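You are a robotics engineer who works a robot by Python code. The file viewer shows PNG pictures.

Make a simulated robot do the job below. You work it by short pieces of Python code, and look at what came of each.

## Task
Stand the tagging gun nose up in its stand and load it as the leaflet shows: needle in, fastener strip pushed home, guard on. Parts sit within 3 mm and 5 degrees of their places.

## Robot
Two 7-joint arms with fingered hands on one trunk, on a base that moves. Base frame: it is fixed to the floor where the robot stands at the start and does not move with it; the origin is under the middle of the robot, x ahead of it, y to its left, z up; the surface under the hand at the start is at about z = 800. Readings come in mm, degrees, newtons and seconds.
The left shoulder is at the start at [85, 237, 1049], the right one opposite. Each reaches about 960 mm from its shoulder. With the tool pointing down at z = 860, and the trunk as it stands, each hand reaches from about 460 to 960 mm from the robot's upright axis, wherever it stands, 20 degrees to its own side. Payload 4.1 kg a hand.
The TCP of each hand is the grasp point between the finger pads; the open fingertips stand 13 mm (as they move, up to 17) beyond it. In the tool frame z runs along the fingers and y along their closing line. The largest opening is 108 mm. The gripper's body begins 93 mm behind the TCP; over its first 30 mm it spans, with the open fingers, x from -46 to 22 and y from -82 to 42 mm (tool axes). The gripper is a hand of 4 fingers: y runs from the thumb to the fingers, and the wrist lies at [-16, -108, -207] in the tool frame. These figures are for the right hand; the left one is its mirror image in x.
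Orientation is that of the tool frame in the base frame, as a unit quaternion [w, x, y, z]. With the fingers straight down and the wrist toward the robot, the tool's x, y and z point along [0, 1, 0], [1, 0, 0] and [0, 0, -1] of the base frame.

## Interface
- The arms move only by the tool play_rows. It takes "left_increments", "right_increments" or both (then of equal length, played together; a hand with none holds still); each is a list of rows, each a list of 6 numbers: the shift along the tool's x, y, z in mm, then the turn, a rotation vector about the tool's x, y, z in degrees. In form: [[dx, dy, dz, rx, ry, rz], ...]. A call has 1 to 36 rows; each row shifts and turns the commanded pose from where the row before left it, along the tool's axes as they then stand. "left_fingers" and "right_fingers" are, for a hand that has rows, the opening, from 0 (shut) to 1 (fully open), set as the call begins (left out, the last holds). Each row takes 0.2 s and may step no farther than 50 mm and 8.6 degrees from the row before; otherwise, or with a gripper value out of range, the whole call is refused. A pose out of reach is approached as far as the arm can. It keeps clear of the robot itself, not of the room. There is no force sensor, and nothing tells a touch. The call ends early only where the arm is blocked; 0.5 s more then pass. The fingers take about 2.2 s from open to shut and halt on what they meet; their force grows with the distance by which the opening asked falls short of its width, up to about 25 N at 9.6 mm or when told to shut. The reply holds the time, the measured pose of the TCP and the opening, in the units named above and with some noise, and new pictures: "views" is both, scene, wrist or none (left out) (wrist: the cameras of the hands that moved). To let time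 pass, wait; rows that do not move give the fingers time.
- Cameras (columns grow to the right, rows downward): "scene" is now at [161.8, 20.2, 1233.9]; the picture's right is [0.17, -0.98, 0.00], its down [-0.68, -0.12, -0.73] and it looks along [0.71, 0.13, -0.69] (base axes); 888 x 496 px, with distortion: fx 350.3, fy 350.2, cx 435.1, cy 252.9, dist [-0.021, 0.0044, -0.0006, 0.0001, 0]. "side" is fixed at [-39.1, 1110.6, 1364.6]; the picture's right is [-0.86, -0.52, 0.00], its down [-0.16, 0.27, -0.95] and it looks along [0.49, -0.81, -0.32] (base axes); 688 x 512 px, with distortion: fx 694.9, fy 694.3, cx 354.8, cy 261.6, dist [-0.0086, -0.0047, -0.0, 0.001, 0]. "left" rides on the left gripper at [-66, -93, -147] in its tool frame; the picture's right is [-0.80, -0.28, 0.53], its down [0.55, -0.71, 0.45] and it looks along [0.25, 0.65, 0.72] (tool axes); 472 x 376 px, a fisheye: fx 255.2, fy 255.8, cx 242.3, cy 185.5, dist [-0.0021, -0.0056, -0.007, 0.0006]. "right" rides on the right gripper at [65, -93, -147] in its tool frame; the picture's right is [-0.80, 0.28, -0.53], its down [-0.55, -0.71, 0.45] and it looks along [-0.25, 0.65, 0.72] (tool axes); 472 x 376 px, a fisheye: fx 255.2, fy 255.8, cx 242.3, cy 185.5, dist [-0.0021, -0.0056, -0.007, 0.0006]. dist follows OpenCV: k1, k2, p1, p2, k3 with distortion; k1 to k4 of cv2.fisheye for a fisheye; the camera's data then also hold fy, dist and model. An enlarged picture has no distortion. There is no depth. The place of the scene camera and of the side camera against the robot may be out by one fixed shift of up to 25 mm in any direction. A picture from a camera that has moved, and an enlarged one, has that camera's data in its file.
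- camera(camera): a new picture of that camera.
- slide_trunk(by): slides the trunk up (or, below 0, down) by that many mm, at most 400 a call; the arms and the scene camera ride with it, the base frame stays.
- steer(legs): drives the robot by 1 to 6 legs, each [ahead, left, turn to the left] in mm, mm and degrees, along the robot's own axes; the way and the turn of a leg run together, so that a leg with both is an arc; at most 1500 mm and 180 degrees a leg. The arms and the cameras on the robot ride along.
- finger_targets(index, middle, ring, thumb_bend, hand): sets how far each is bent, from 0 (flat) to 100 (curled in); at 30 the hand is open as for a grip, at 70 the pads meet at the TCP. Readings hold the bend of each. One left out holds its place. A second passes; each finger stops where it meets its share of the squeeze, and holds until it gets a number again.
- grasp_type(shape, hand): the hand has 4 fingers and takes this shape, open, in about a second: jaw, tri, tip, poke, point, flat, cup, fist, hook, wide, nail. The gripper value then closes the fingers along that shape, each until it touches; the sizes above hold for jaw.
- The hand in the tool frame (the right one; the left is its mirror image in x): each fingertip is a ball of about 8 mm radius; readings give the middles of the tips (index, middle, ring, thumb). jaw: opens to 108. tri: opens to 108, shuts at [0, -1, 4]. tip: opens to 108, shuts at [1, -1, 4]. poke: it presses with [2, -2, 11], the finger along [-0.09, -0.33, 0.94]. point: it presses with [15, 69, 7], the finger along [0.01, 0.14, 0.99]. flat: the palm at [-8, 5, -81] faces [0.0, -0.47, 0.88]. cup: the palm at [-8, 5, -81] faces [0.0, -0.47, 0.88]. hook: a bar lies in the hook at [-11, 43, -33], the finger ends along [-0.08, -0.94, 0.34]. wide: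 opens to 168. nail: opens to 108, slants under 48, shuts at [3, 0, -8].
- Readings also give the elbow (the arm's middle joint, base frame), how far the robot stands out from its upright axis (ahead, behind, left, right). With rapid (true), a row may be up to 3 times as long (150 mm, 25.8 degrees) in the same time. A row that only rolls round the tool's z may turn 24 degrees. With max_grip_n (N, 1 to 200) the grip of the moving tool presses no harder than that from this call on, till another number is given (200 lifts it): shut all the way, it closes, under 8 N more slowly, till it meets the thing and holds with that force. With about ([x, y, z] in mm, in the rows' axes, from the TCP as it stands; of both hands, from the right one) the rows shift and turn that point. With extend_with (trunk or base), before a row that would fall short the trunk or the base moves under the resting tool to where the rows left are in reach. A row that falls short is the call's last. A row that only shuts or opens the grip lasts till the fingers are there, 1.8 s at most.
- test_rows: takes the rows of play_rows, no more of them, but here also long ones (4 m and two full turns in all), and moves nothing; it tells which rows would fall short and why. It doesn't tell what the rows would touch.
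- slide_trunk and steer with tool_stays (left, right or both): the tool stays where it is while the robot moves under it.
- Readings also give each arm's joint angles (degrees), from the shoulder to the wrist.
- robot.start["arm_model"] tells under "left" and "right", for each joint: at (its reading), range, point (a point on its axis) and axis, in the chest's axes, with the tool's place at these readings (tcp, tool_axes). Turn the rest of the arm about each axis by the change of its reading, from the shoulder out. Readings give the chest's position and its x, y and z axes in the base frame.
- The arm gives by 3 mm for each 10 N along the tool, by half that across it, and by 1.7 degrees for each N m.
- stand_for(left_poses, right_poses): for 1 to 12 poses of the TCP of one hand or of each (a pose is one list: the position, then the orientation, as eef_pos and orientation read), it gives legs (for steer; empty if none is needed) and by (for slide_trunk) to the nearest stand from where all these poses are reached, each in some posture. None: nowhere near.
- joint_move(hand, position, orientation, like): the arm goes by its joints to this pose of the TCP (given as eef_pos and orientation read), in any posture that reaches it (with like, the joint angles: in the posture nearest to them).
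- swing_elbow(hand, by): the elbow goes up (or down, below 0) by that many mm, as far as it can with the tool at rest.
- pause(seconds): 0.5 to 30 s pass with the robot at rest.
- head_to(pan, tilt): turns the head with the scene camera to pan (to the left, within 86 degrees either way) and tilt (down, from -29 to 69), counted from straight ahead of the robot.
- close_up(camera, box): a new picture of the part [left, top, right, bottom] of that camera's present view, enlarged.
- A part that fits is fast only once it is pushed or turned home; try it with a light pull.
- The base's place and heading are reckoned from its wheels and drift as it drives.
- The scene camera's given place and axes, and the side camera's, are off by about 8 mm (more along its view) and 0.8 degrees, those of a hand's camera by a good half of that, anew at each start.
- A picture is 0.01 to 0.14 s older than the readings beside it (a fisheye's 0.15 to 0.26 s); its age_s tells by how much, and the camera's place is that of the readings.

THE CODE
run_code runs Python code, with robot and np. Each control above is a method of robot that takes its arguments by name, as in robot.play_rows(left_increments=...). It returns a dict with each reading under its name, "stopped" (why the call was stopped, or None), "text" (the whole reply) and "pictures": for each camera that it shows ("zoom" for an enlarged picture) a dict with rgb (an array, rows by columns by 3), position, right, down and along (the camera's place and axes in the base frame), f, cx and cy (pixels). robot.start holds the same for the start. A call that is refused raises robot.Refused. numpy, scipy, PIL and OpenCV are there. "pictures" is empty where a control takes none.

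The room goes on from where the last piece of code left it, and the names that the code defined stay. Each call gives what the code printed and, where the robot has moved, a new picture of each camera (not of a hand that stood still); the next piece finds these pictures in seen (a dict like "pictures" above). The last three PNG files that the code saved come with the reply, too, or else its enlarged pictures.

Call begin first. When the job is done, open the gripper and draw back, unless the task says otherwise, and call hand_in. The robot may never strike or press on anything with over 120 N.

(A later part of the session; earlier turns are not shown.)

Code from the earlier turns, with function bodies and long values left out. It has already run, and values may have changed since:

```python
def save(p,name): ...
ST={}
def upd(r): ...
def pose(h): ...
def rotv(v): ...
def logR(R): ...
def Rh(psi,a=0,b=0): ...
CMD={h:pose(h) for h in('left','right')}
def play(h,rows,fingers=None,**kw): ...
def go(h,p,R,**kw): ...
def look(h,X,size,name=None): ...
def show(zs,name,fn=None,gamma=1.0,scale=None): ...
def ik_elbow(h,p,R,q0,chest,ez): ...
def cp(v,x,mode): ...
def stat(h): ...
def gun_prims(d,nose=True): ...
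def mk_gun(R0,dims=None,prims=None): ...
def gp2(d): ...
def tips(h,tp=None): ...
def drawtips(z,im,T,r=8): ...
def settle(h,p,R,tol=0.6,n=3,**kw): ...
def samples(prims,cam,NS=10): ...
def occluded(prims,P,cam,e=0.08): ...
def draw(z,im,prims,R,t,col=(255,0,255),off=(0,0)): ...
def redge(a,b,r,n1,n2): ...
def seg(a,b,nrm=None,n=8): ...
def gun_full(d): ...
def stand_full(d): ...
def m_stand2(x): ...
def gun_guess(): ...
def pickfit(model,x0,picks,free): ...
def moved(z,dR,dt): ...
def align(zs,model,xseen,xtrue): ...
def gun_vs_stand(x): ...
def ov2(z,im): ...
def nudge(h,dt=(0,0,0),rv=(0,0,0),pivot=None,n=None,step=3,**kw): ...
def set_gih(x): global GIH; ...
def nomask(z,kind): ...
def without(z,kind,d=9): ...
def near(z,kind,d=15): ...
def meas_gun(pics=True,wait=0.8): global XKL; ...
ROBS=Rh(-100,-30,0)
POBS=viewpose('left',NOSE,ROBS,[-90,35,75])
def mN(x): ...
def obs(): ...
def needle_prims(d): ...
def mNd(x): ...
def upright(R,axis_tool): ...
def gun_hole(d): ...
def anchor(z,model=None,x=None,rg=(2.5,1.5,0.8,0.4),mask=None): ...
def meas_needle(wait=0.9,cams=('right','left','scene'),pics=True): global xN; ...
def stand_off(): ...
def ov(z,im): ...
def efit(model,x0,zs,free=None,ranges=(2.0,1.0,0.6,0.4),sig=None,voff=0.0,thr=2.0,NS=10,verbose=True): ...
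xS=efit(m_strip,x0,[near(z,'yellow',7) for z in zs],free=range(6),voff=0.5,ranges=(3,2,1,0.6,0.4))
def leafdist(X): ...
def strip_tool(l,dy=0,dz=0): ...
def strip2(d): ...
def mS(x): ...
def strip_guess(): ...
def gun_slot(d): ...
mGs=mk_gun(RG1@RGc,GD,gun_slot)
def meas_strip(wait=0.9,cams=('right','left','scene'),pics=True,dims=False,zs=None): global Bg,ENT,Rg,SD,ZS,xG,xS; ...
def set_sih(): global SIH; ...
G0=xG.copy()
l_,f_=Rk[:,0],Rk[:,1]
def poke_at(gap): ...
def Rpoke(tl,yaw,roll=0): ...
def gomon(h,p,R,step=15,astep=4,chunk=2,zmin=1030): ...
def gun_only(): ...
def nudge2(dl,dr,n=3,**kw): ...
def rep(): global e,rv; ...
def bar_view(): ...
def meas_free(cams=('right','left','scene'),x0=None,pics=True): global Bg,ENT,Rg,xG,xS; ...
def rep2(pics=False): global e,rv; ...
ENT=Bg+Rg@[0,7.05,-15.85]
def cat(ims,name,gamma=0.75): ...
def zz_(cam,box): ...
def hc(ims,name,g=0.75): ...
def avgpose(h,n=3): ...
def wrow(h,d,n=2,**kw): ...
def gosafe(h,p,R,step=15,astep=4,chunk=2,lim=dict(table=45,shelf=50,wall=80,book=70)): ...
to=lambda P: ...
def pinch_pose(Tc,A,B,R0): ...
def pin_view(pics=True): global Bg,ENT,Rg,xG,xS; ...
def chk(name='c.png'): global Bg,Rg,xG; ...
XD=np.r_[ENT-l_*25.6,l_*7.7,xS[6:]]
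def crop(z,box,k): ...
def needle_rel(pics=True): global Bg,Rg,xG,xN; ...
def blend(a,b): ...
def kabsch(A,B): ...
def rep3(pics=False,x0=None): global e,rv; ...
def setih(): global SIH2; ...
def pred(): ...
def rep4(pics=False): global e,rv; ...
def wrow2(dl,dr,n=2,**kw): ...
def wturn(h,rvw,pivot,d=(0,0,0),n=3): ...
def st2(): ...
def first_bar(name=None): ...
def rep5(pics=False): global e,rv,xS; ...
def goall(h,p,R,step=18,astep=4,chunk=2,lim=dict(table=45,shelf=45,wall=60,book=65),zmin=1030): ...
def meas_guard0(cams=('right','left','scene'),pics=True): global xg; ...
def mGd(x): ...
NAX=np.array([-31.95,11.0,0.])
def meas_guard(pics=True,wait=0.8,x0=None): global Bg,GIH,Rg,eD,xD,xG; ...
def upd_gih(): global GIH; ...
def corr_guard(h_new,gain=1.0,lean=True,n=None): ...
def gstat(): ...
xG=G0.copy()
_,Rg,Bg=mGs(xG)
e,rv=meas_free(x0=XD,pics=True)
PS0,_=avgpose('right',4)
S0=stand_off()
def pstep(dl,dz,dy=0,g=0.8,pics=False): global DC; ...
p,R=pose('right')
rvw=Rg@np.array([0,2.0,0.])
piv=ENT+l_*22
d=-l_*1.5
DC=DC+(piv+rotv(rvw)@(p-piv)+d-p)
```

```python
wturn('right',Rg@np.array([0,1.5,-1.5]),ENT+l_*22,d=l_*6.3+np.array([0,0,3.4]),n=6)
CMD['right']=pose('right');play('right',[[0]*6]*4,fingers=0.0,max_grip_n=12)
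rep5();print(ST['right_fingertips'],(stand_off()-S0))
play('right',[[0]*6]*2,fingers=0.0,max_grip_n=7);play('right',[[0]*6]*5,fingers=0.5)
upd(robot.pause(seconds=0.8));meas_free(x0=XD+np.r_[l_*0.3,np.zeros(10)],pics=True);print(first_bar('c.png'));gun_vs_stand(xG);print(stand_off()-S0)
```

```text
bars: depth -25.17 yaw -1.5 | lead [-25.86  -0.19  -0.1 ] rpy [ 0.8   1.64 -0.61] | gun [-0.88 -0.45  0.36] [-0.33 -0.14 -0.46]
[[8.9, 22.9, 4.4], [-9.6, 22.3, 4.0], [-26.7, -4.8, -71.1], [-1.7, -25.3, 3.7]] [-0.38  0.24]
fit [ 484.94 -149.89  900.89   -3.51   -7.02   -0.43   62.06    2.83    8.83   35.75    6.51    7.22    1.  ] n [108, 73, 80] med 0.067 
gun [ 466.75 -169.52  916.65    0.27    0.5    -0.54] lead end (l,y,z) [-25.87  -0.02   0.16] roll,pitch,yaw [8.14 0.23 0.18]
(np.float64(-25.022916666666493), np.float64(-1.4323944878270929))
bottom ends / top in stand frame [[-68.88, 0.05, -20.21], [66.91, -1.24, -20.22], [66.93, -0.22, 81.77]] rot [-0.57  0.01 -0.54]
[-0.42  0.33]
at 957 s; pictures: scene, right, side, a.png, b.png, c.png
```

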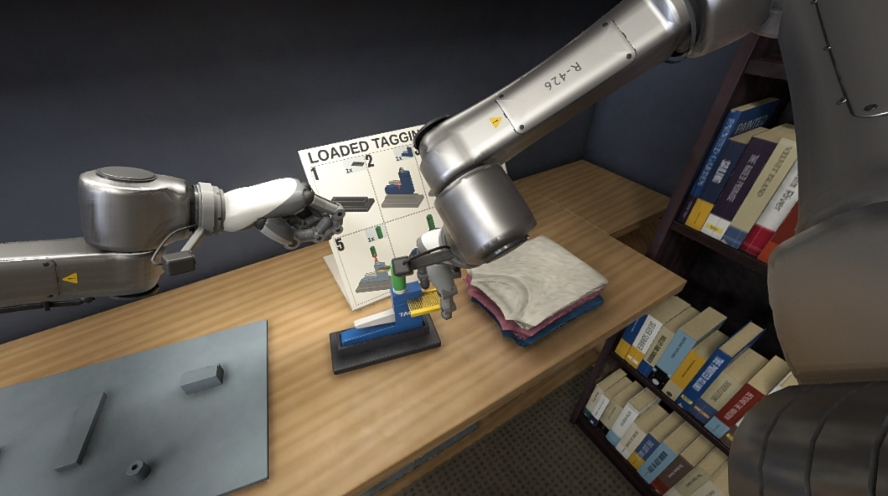

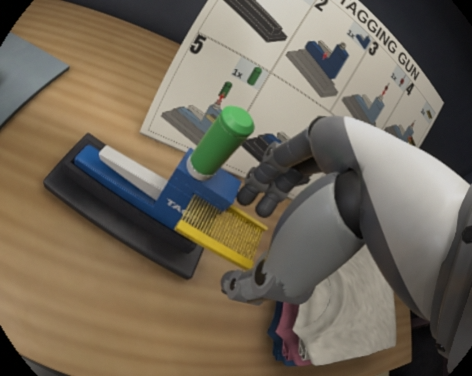

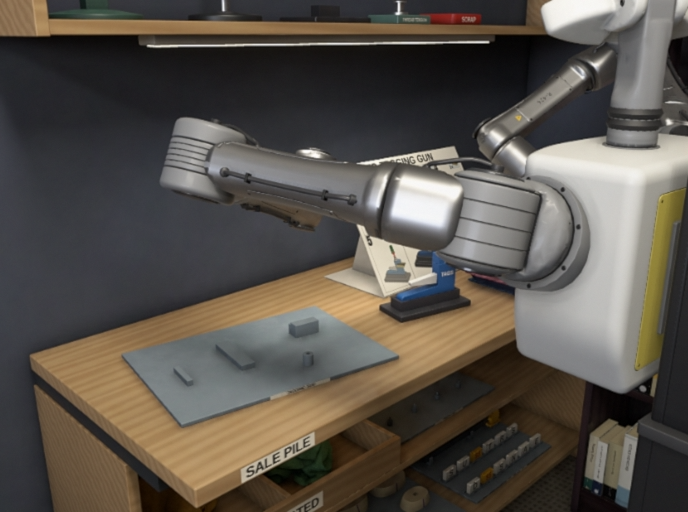

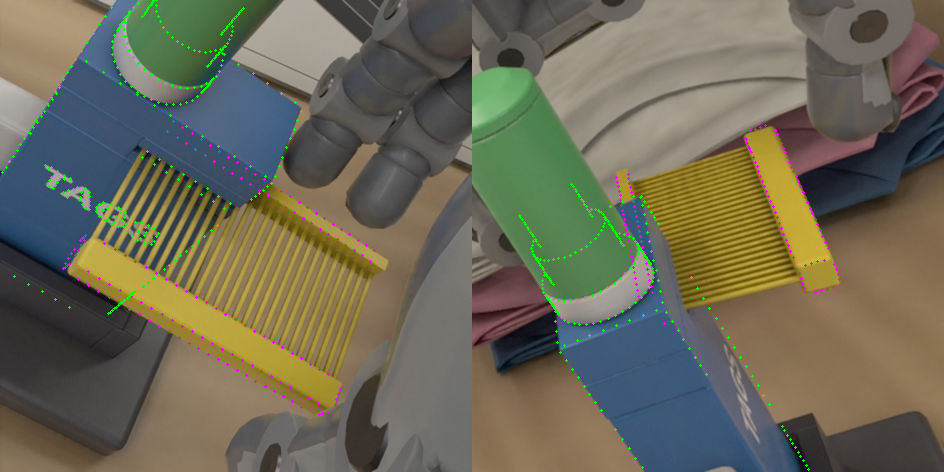

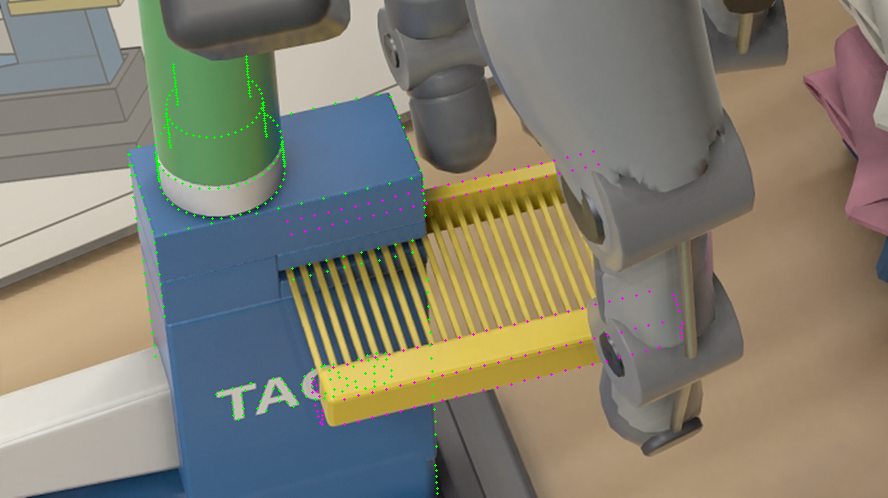

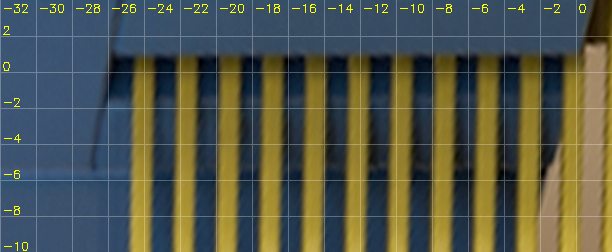

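```python
p,R=pose('right');go('right',p+l_*7+[0,0,28],R,step=7);goall('right',p+l_*22+[0,0,105],Rh(-27))
upd(robot.pause(seconds=1.0))
xG=G0.copy();_,Rg,Bg=mGs(xG)
meas_free(x0=XD,pics=False);print('bars',first_bar('c.png'));gun_vs_stand(xG);gun_only()
ax=meas_guard(x0=np.r_[Bg+Rg@(NAX+[0,0,54.6]),0,0])
```

```text
right at [ 442.7 -189.4  934.2] err [-1.48  0.11  1.5 ] ang [0. 0. 0.] w 53.7 elbow [172.8, -373.3, 1330.3]
err [ 0.93 -0.87  0.  ]
right [ 128.   83. -118.  130. -105.   62.  -96.] elbow [108.7, -379.2, 1350.2] {'table': 326, 'shelf': 155, 'wall': 397, 'book': 130}
fit [ 484.66 -150.67  900.7    -3.43   -7.02   -0.41   62.06    2.83    8.83   35.75    6.51    7.22    1.  ] n [116, 70, 113] med 0.063 
gun [ 466.99 -169.97  916.27    0.26    0.51   -0.27] lead end (l,y,z) [-25.3   -0.22   0.35] roll,pitch,yaw [ 8.1   0.29 -0.07]
bars (np.float64(-25.000624999999836), np.float64(-1.7393361637899876))
bottom ends / top in stand frame [[-68.64, -0.17, -20.61], [67.16, -0.81, -20.61], [67.16, 0.21, 81.39]] rot [-0.57  0.   -0.27]
gun shift in scene picture (mm) [0.16 0.91] stand [-1.05 -0.09]
rim - nose axis (l,y), height over head [0.05 0.12 6.64] lean [-0.26 -0.65] | gun [-0.62  0.04 -0.25] [-0.4   0.01 -0.17] offs [[-0.4, 0.3], [-0.2, -1.2], [-0.4, 0.4]]
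at 963 s; pictures: scene, right, side, c.png, a.png, b.png
```

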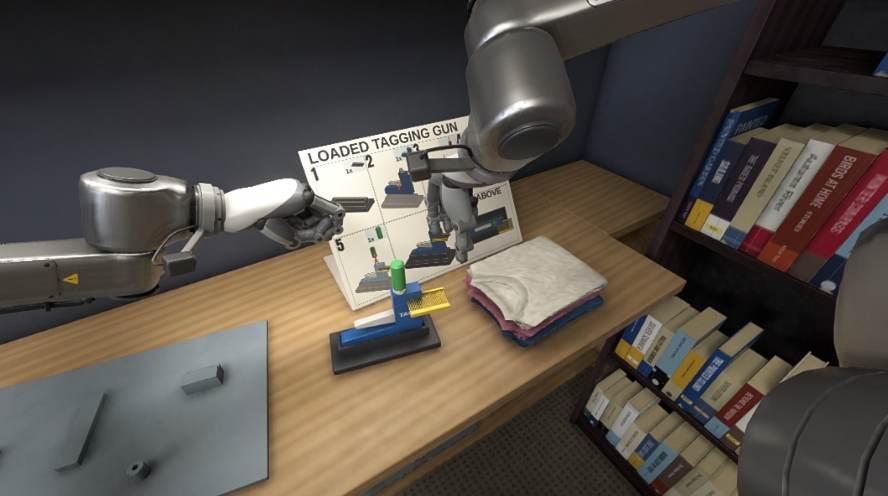

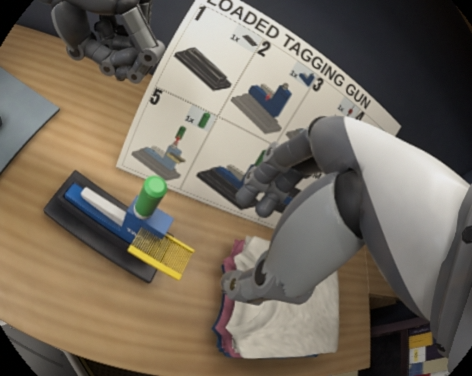

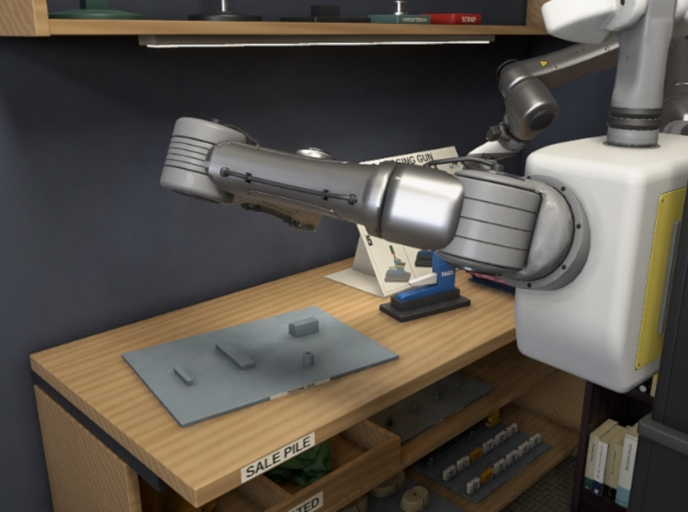

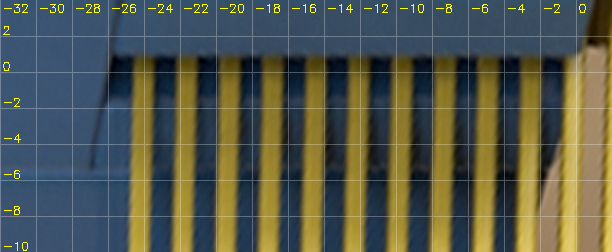

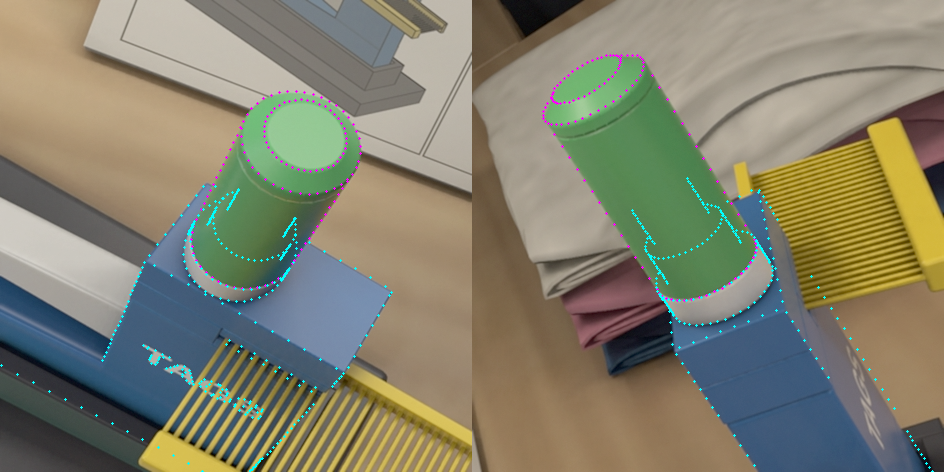

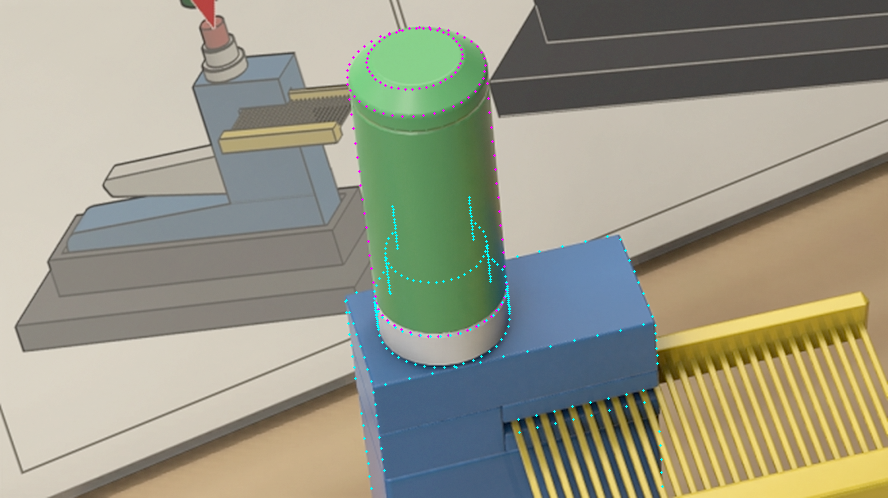

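```python
ok=goall('left',POBS+[0,150,30],ROBS) and goall('left',[580,190,1020],Rh(-100,-20))
ok2=goall('right',[425,-275,1025],Rh(-45))
for h in ('left','right'):
    upd(robot.grasp_type(shape='jaw',hand=h));CMD[h]=pose(h);play(h,[[0]*6]*4,fingers=1.0)
upd(robot.pause(seconds=3.0));print(ok,ok2,ST['left_grip_width'],ST['right_grip_width'])
z=look('scene',Bg+Rg@[-45,0,-30],300);show([z],'a.png',gamma=0.75)
xG=G0.copy();_,Rg,Bg=mGs(xG);print(first_bar());gun_only()
save(zz_('side',[370,215,490,325]),'b.png')
```

```text
err [-3.42  1.87  0.21]
left [ 87.  69. -98. 114.   1.  20.  83.] elbow [541.6, 566.6, 1207.0] {'table': 206, 'shelf': 154, 'wall': 269, 'book': 880}
err [-0.5 -0.5 -1.2]
left [ 100.   86. -114.  118.  -11.   32.   91.] elbow [464.6, 645.9, 1268.4] {'table': 253, 'shelf': 138, 'wall': 313, 'book': 989}
err [-1.6 -2.4  0.4]
right [ 130.   89. -121.  125. -103.   71.  -94.] elbow [74.1, -389.8, 1334.2] {'table': 342, 'shelf': 142, 'wall': 389, 'book': 112}
True True 108.2 105.9
(np.float64(-24.999374999999826), np.float64(-1.8075454251151106))
gun shift in scene picture (mm) [0.15 0.81] stand [-1.14  0.01]
at 981 s; pictures: scene, right, left, side, a.png, b.png
```

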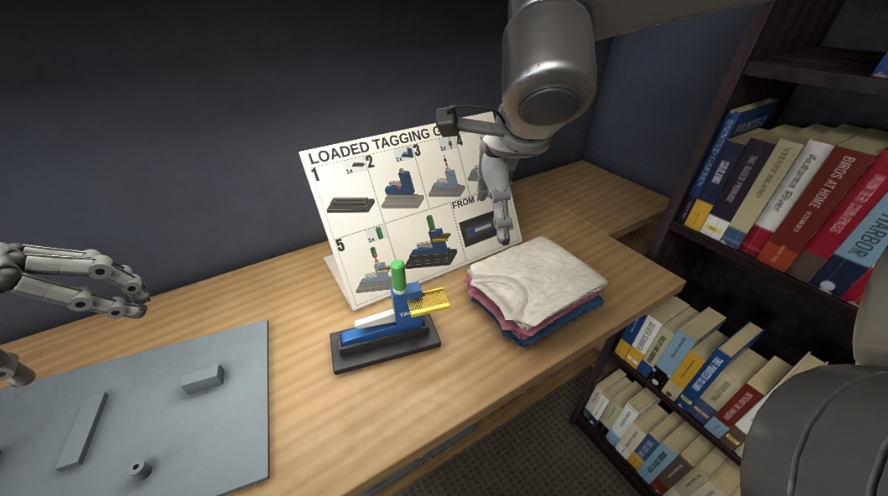

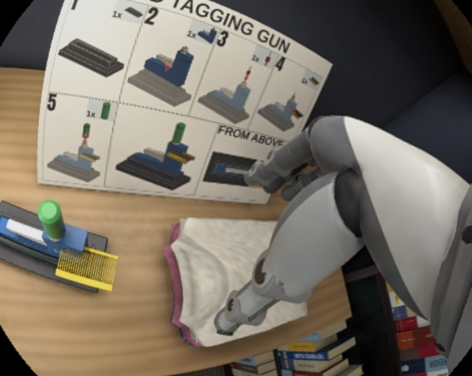

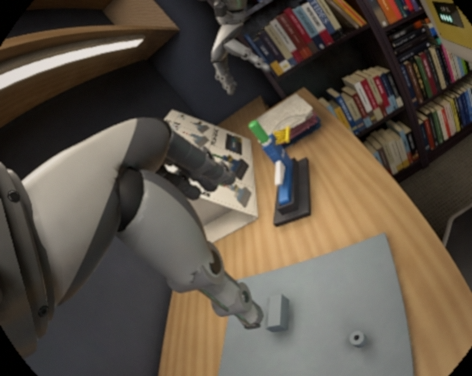

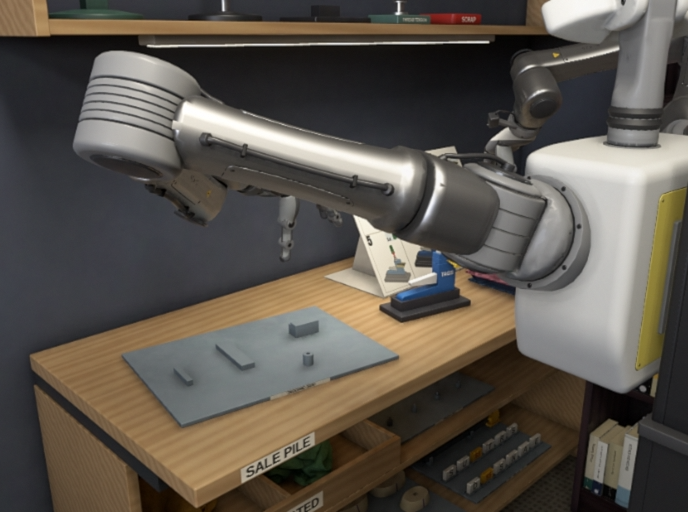

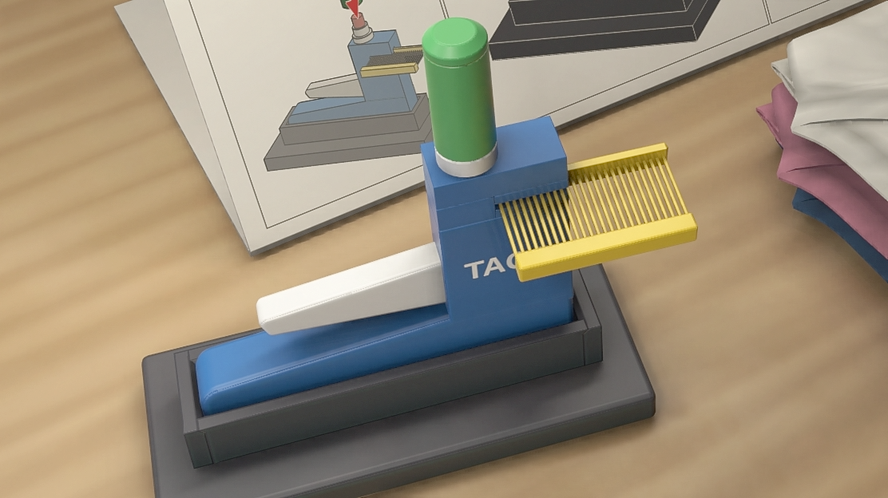

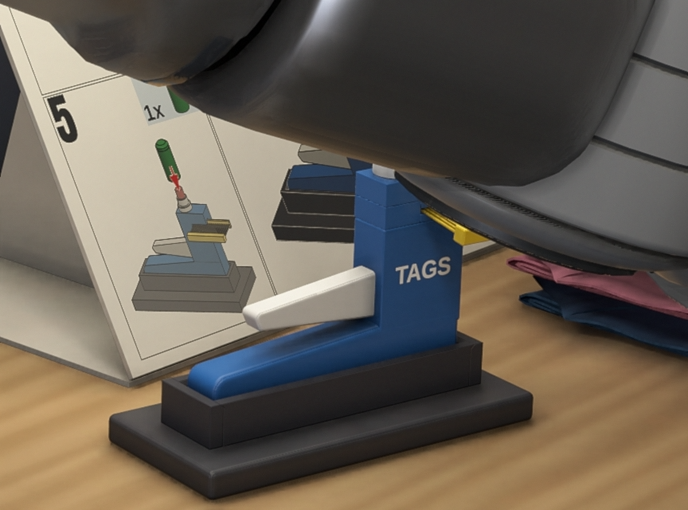

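Request:
hand_in()

```text
Handed in.
```

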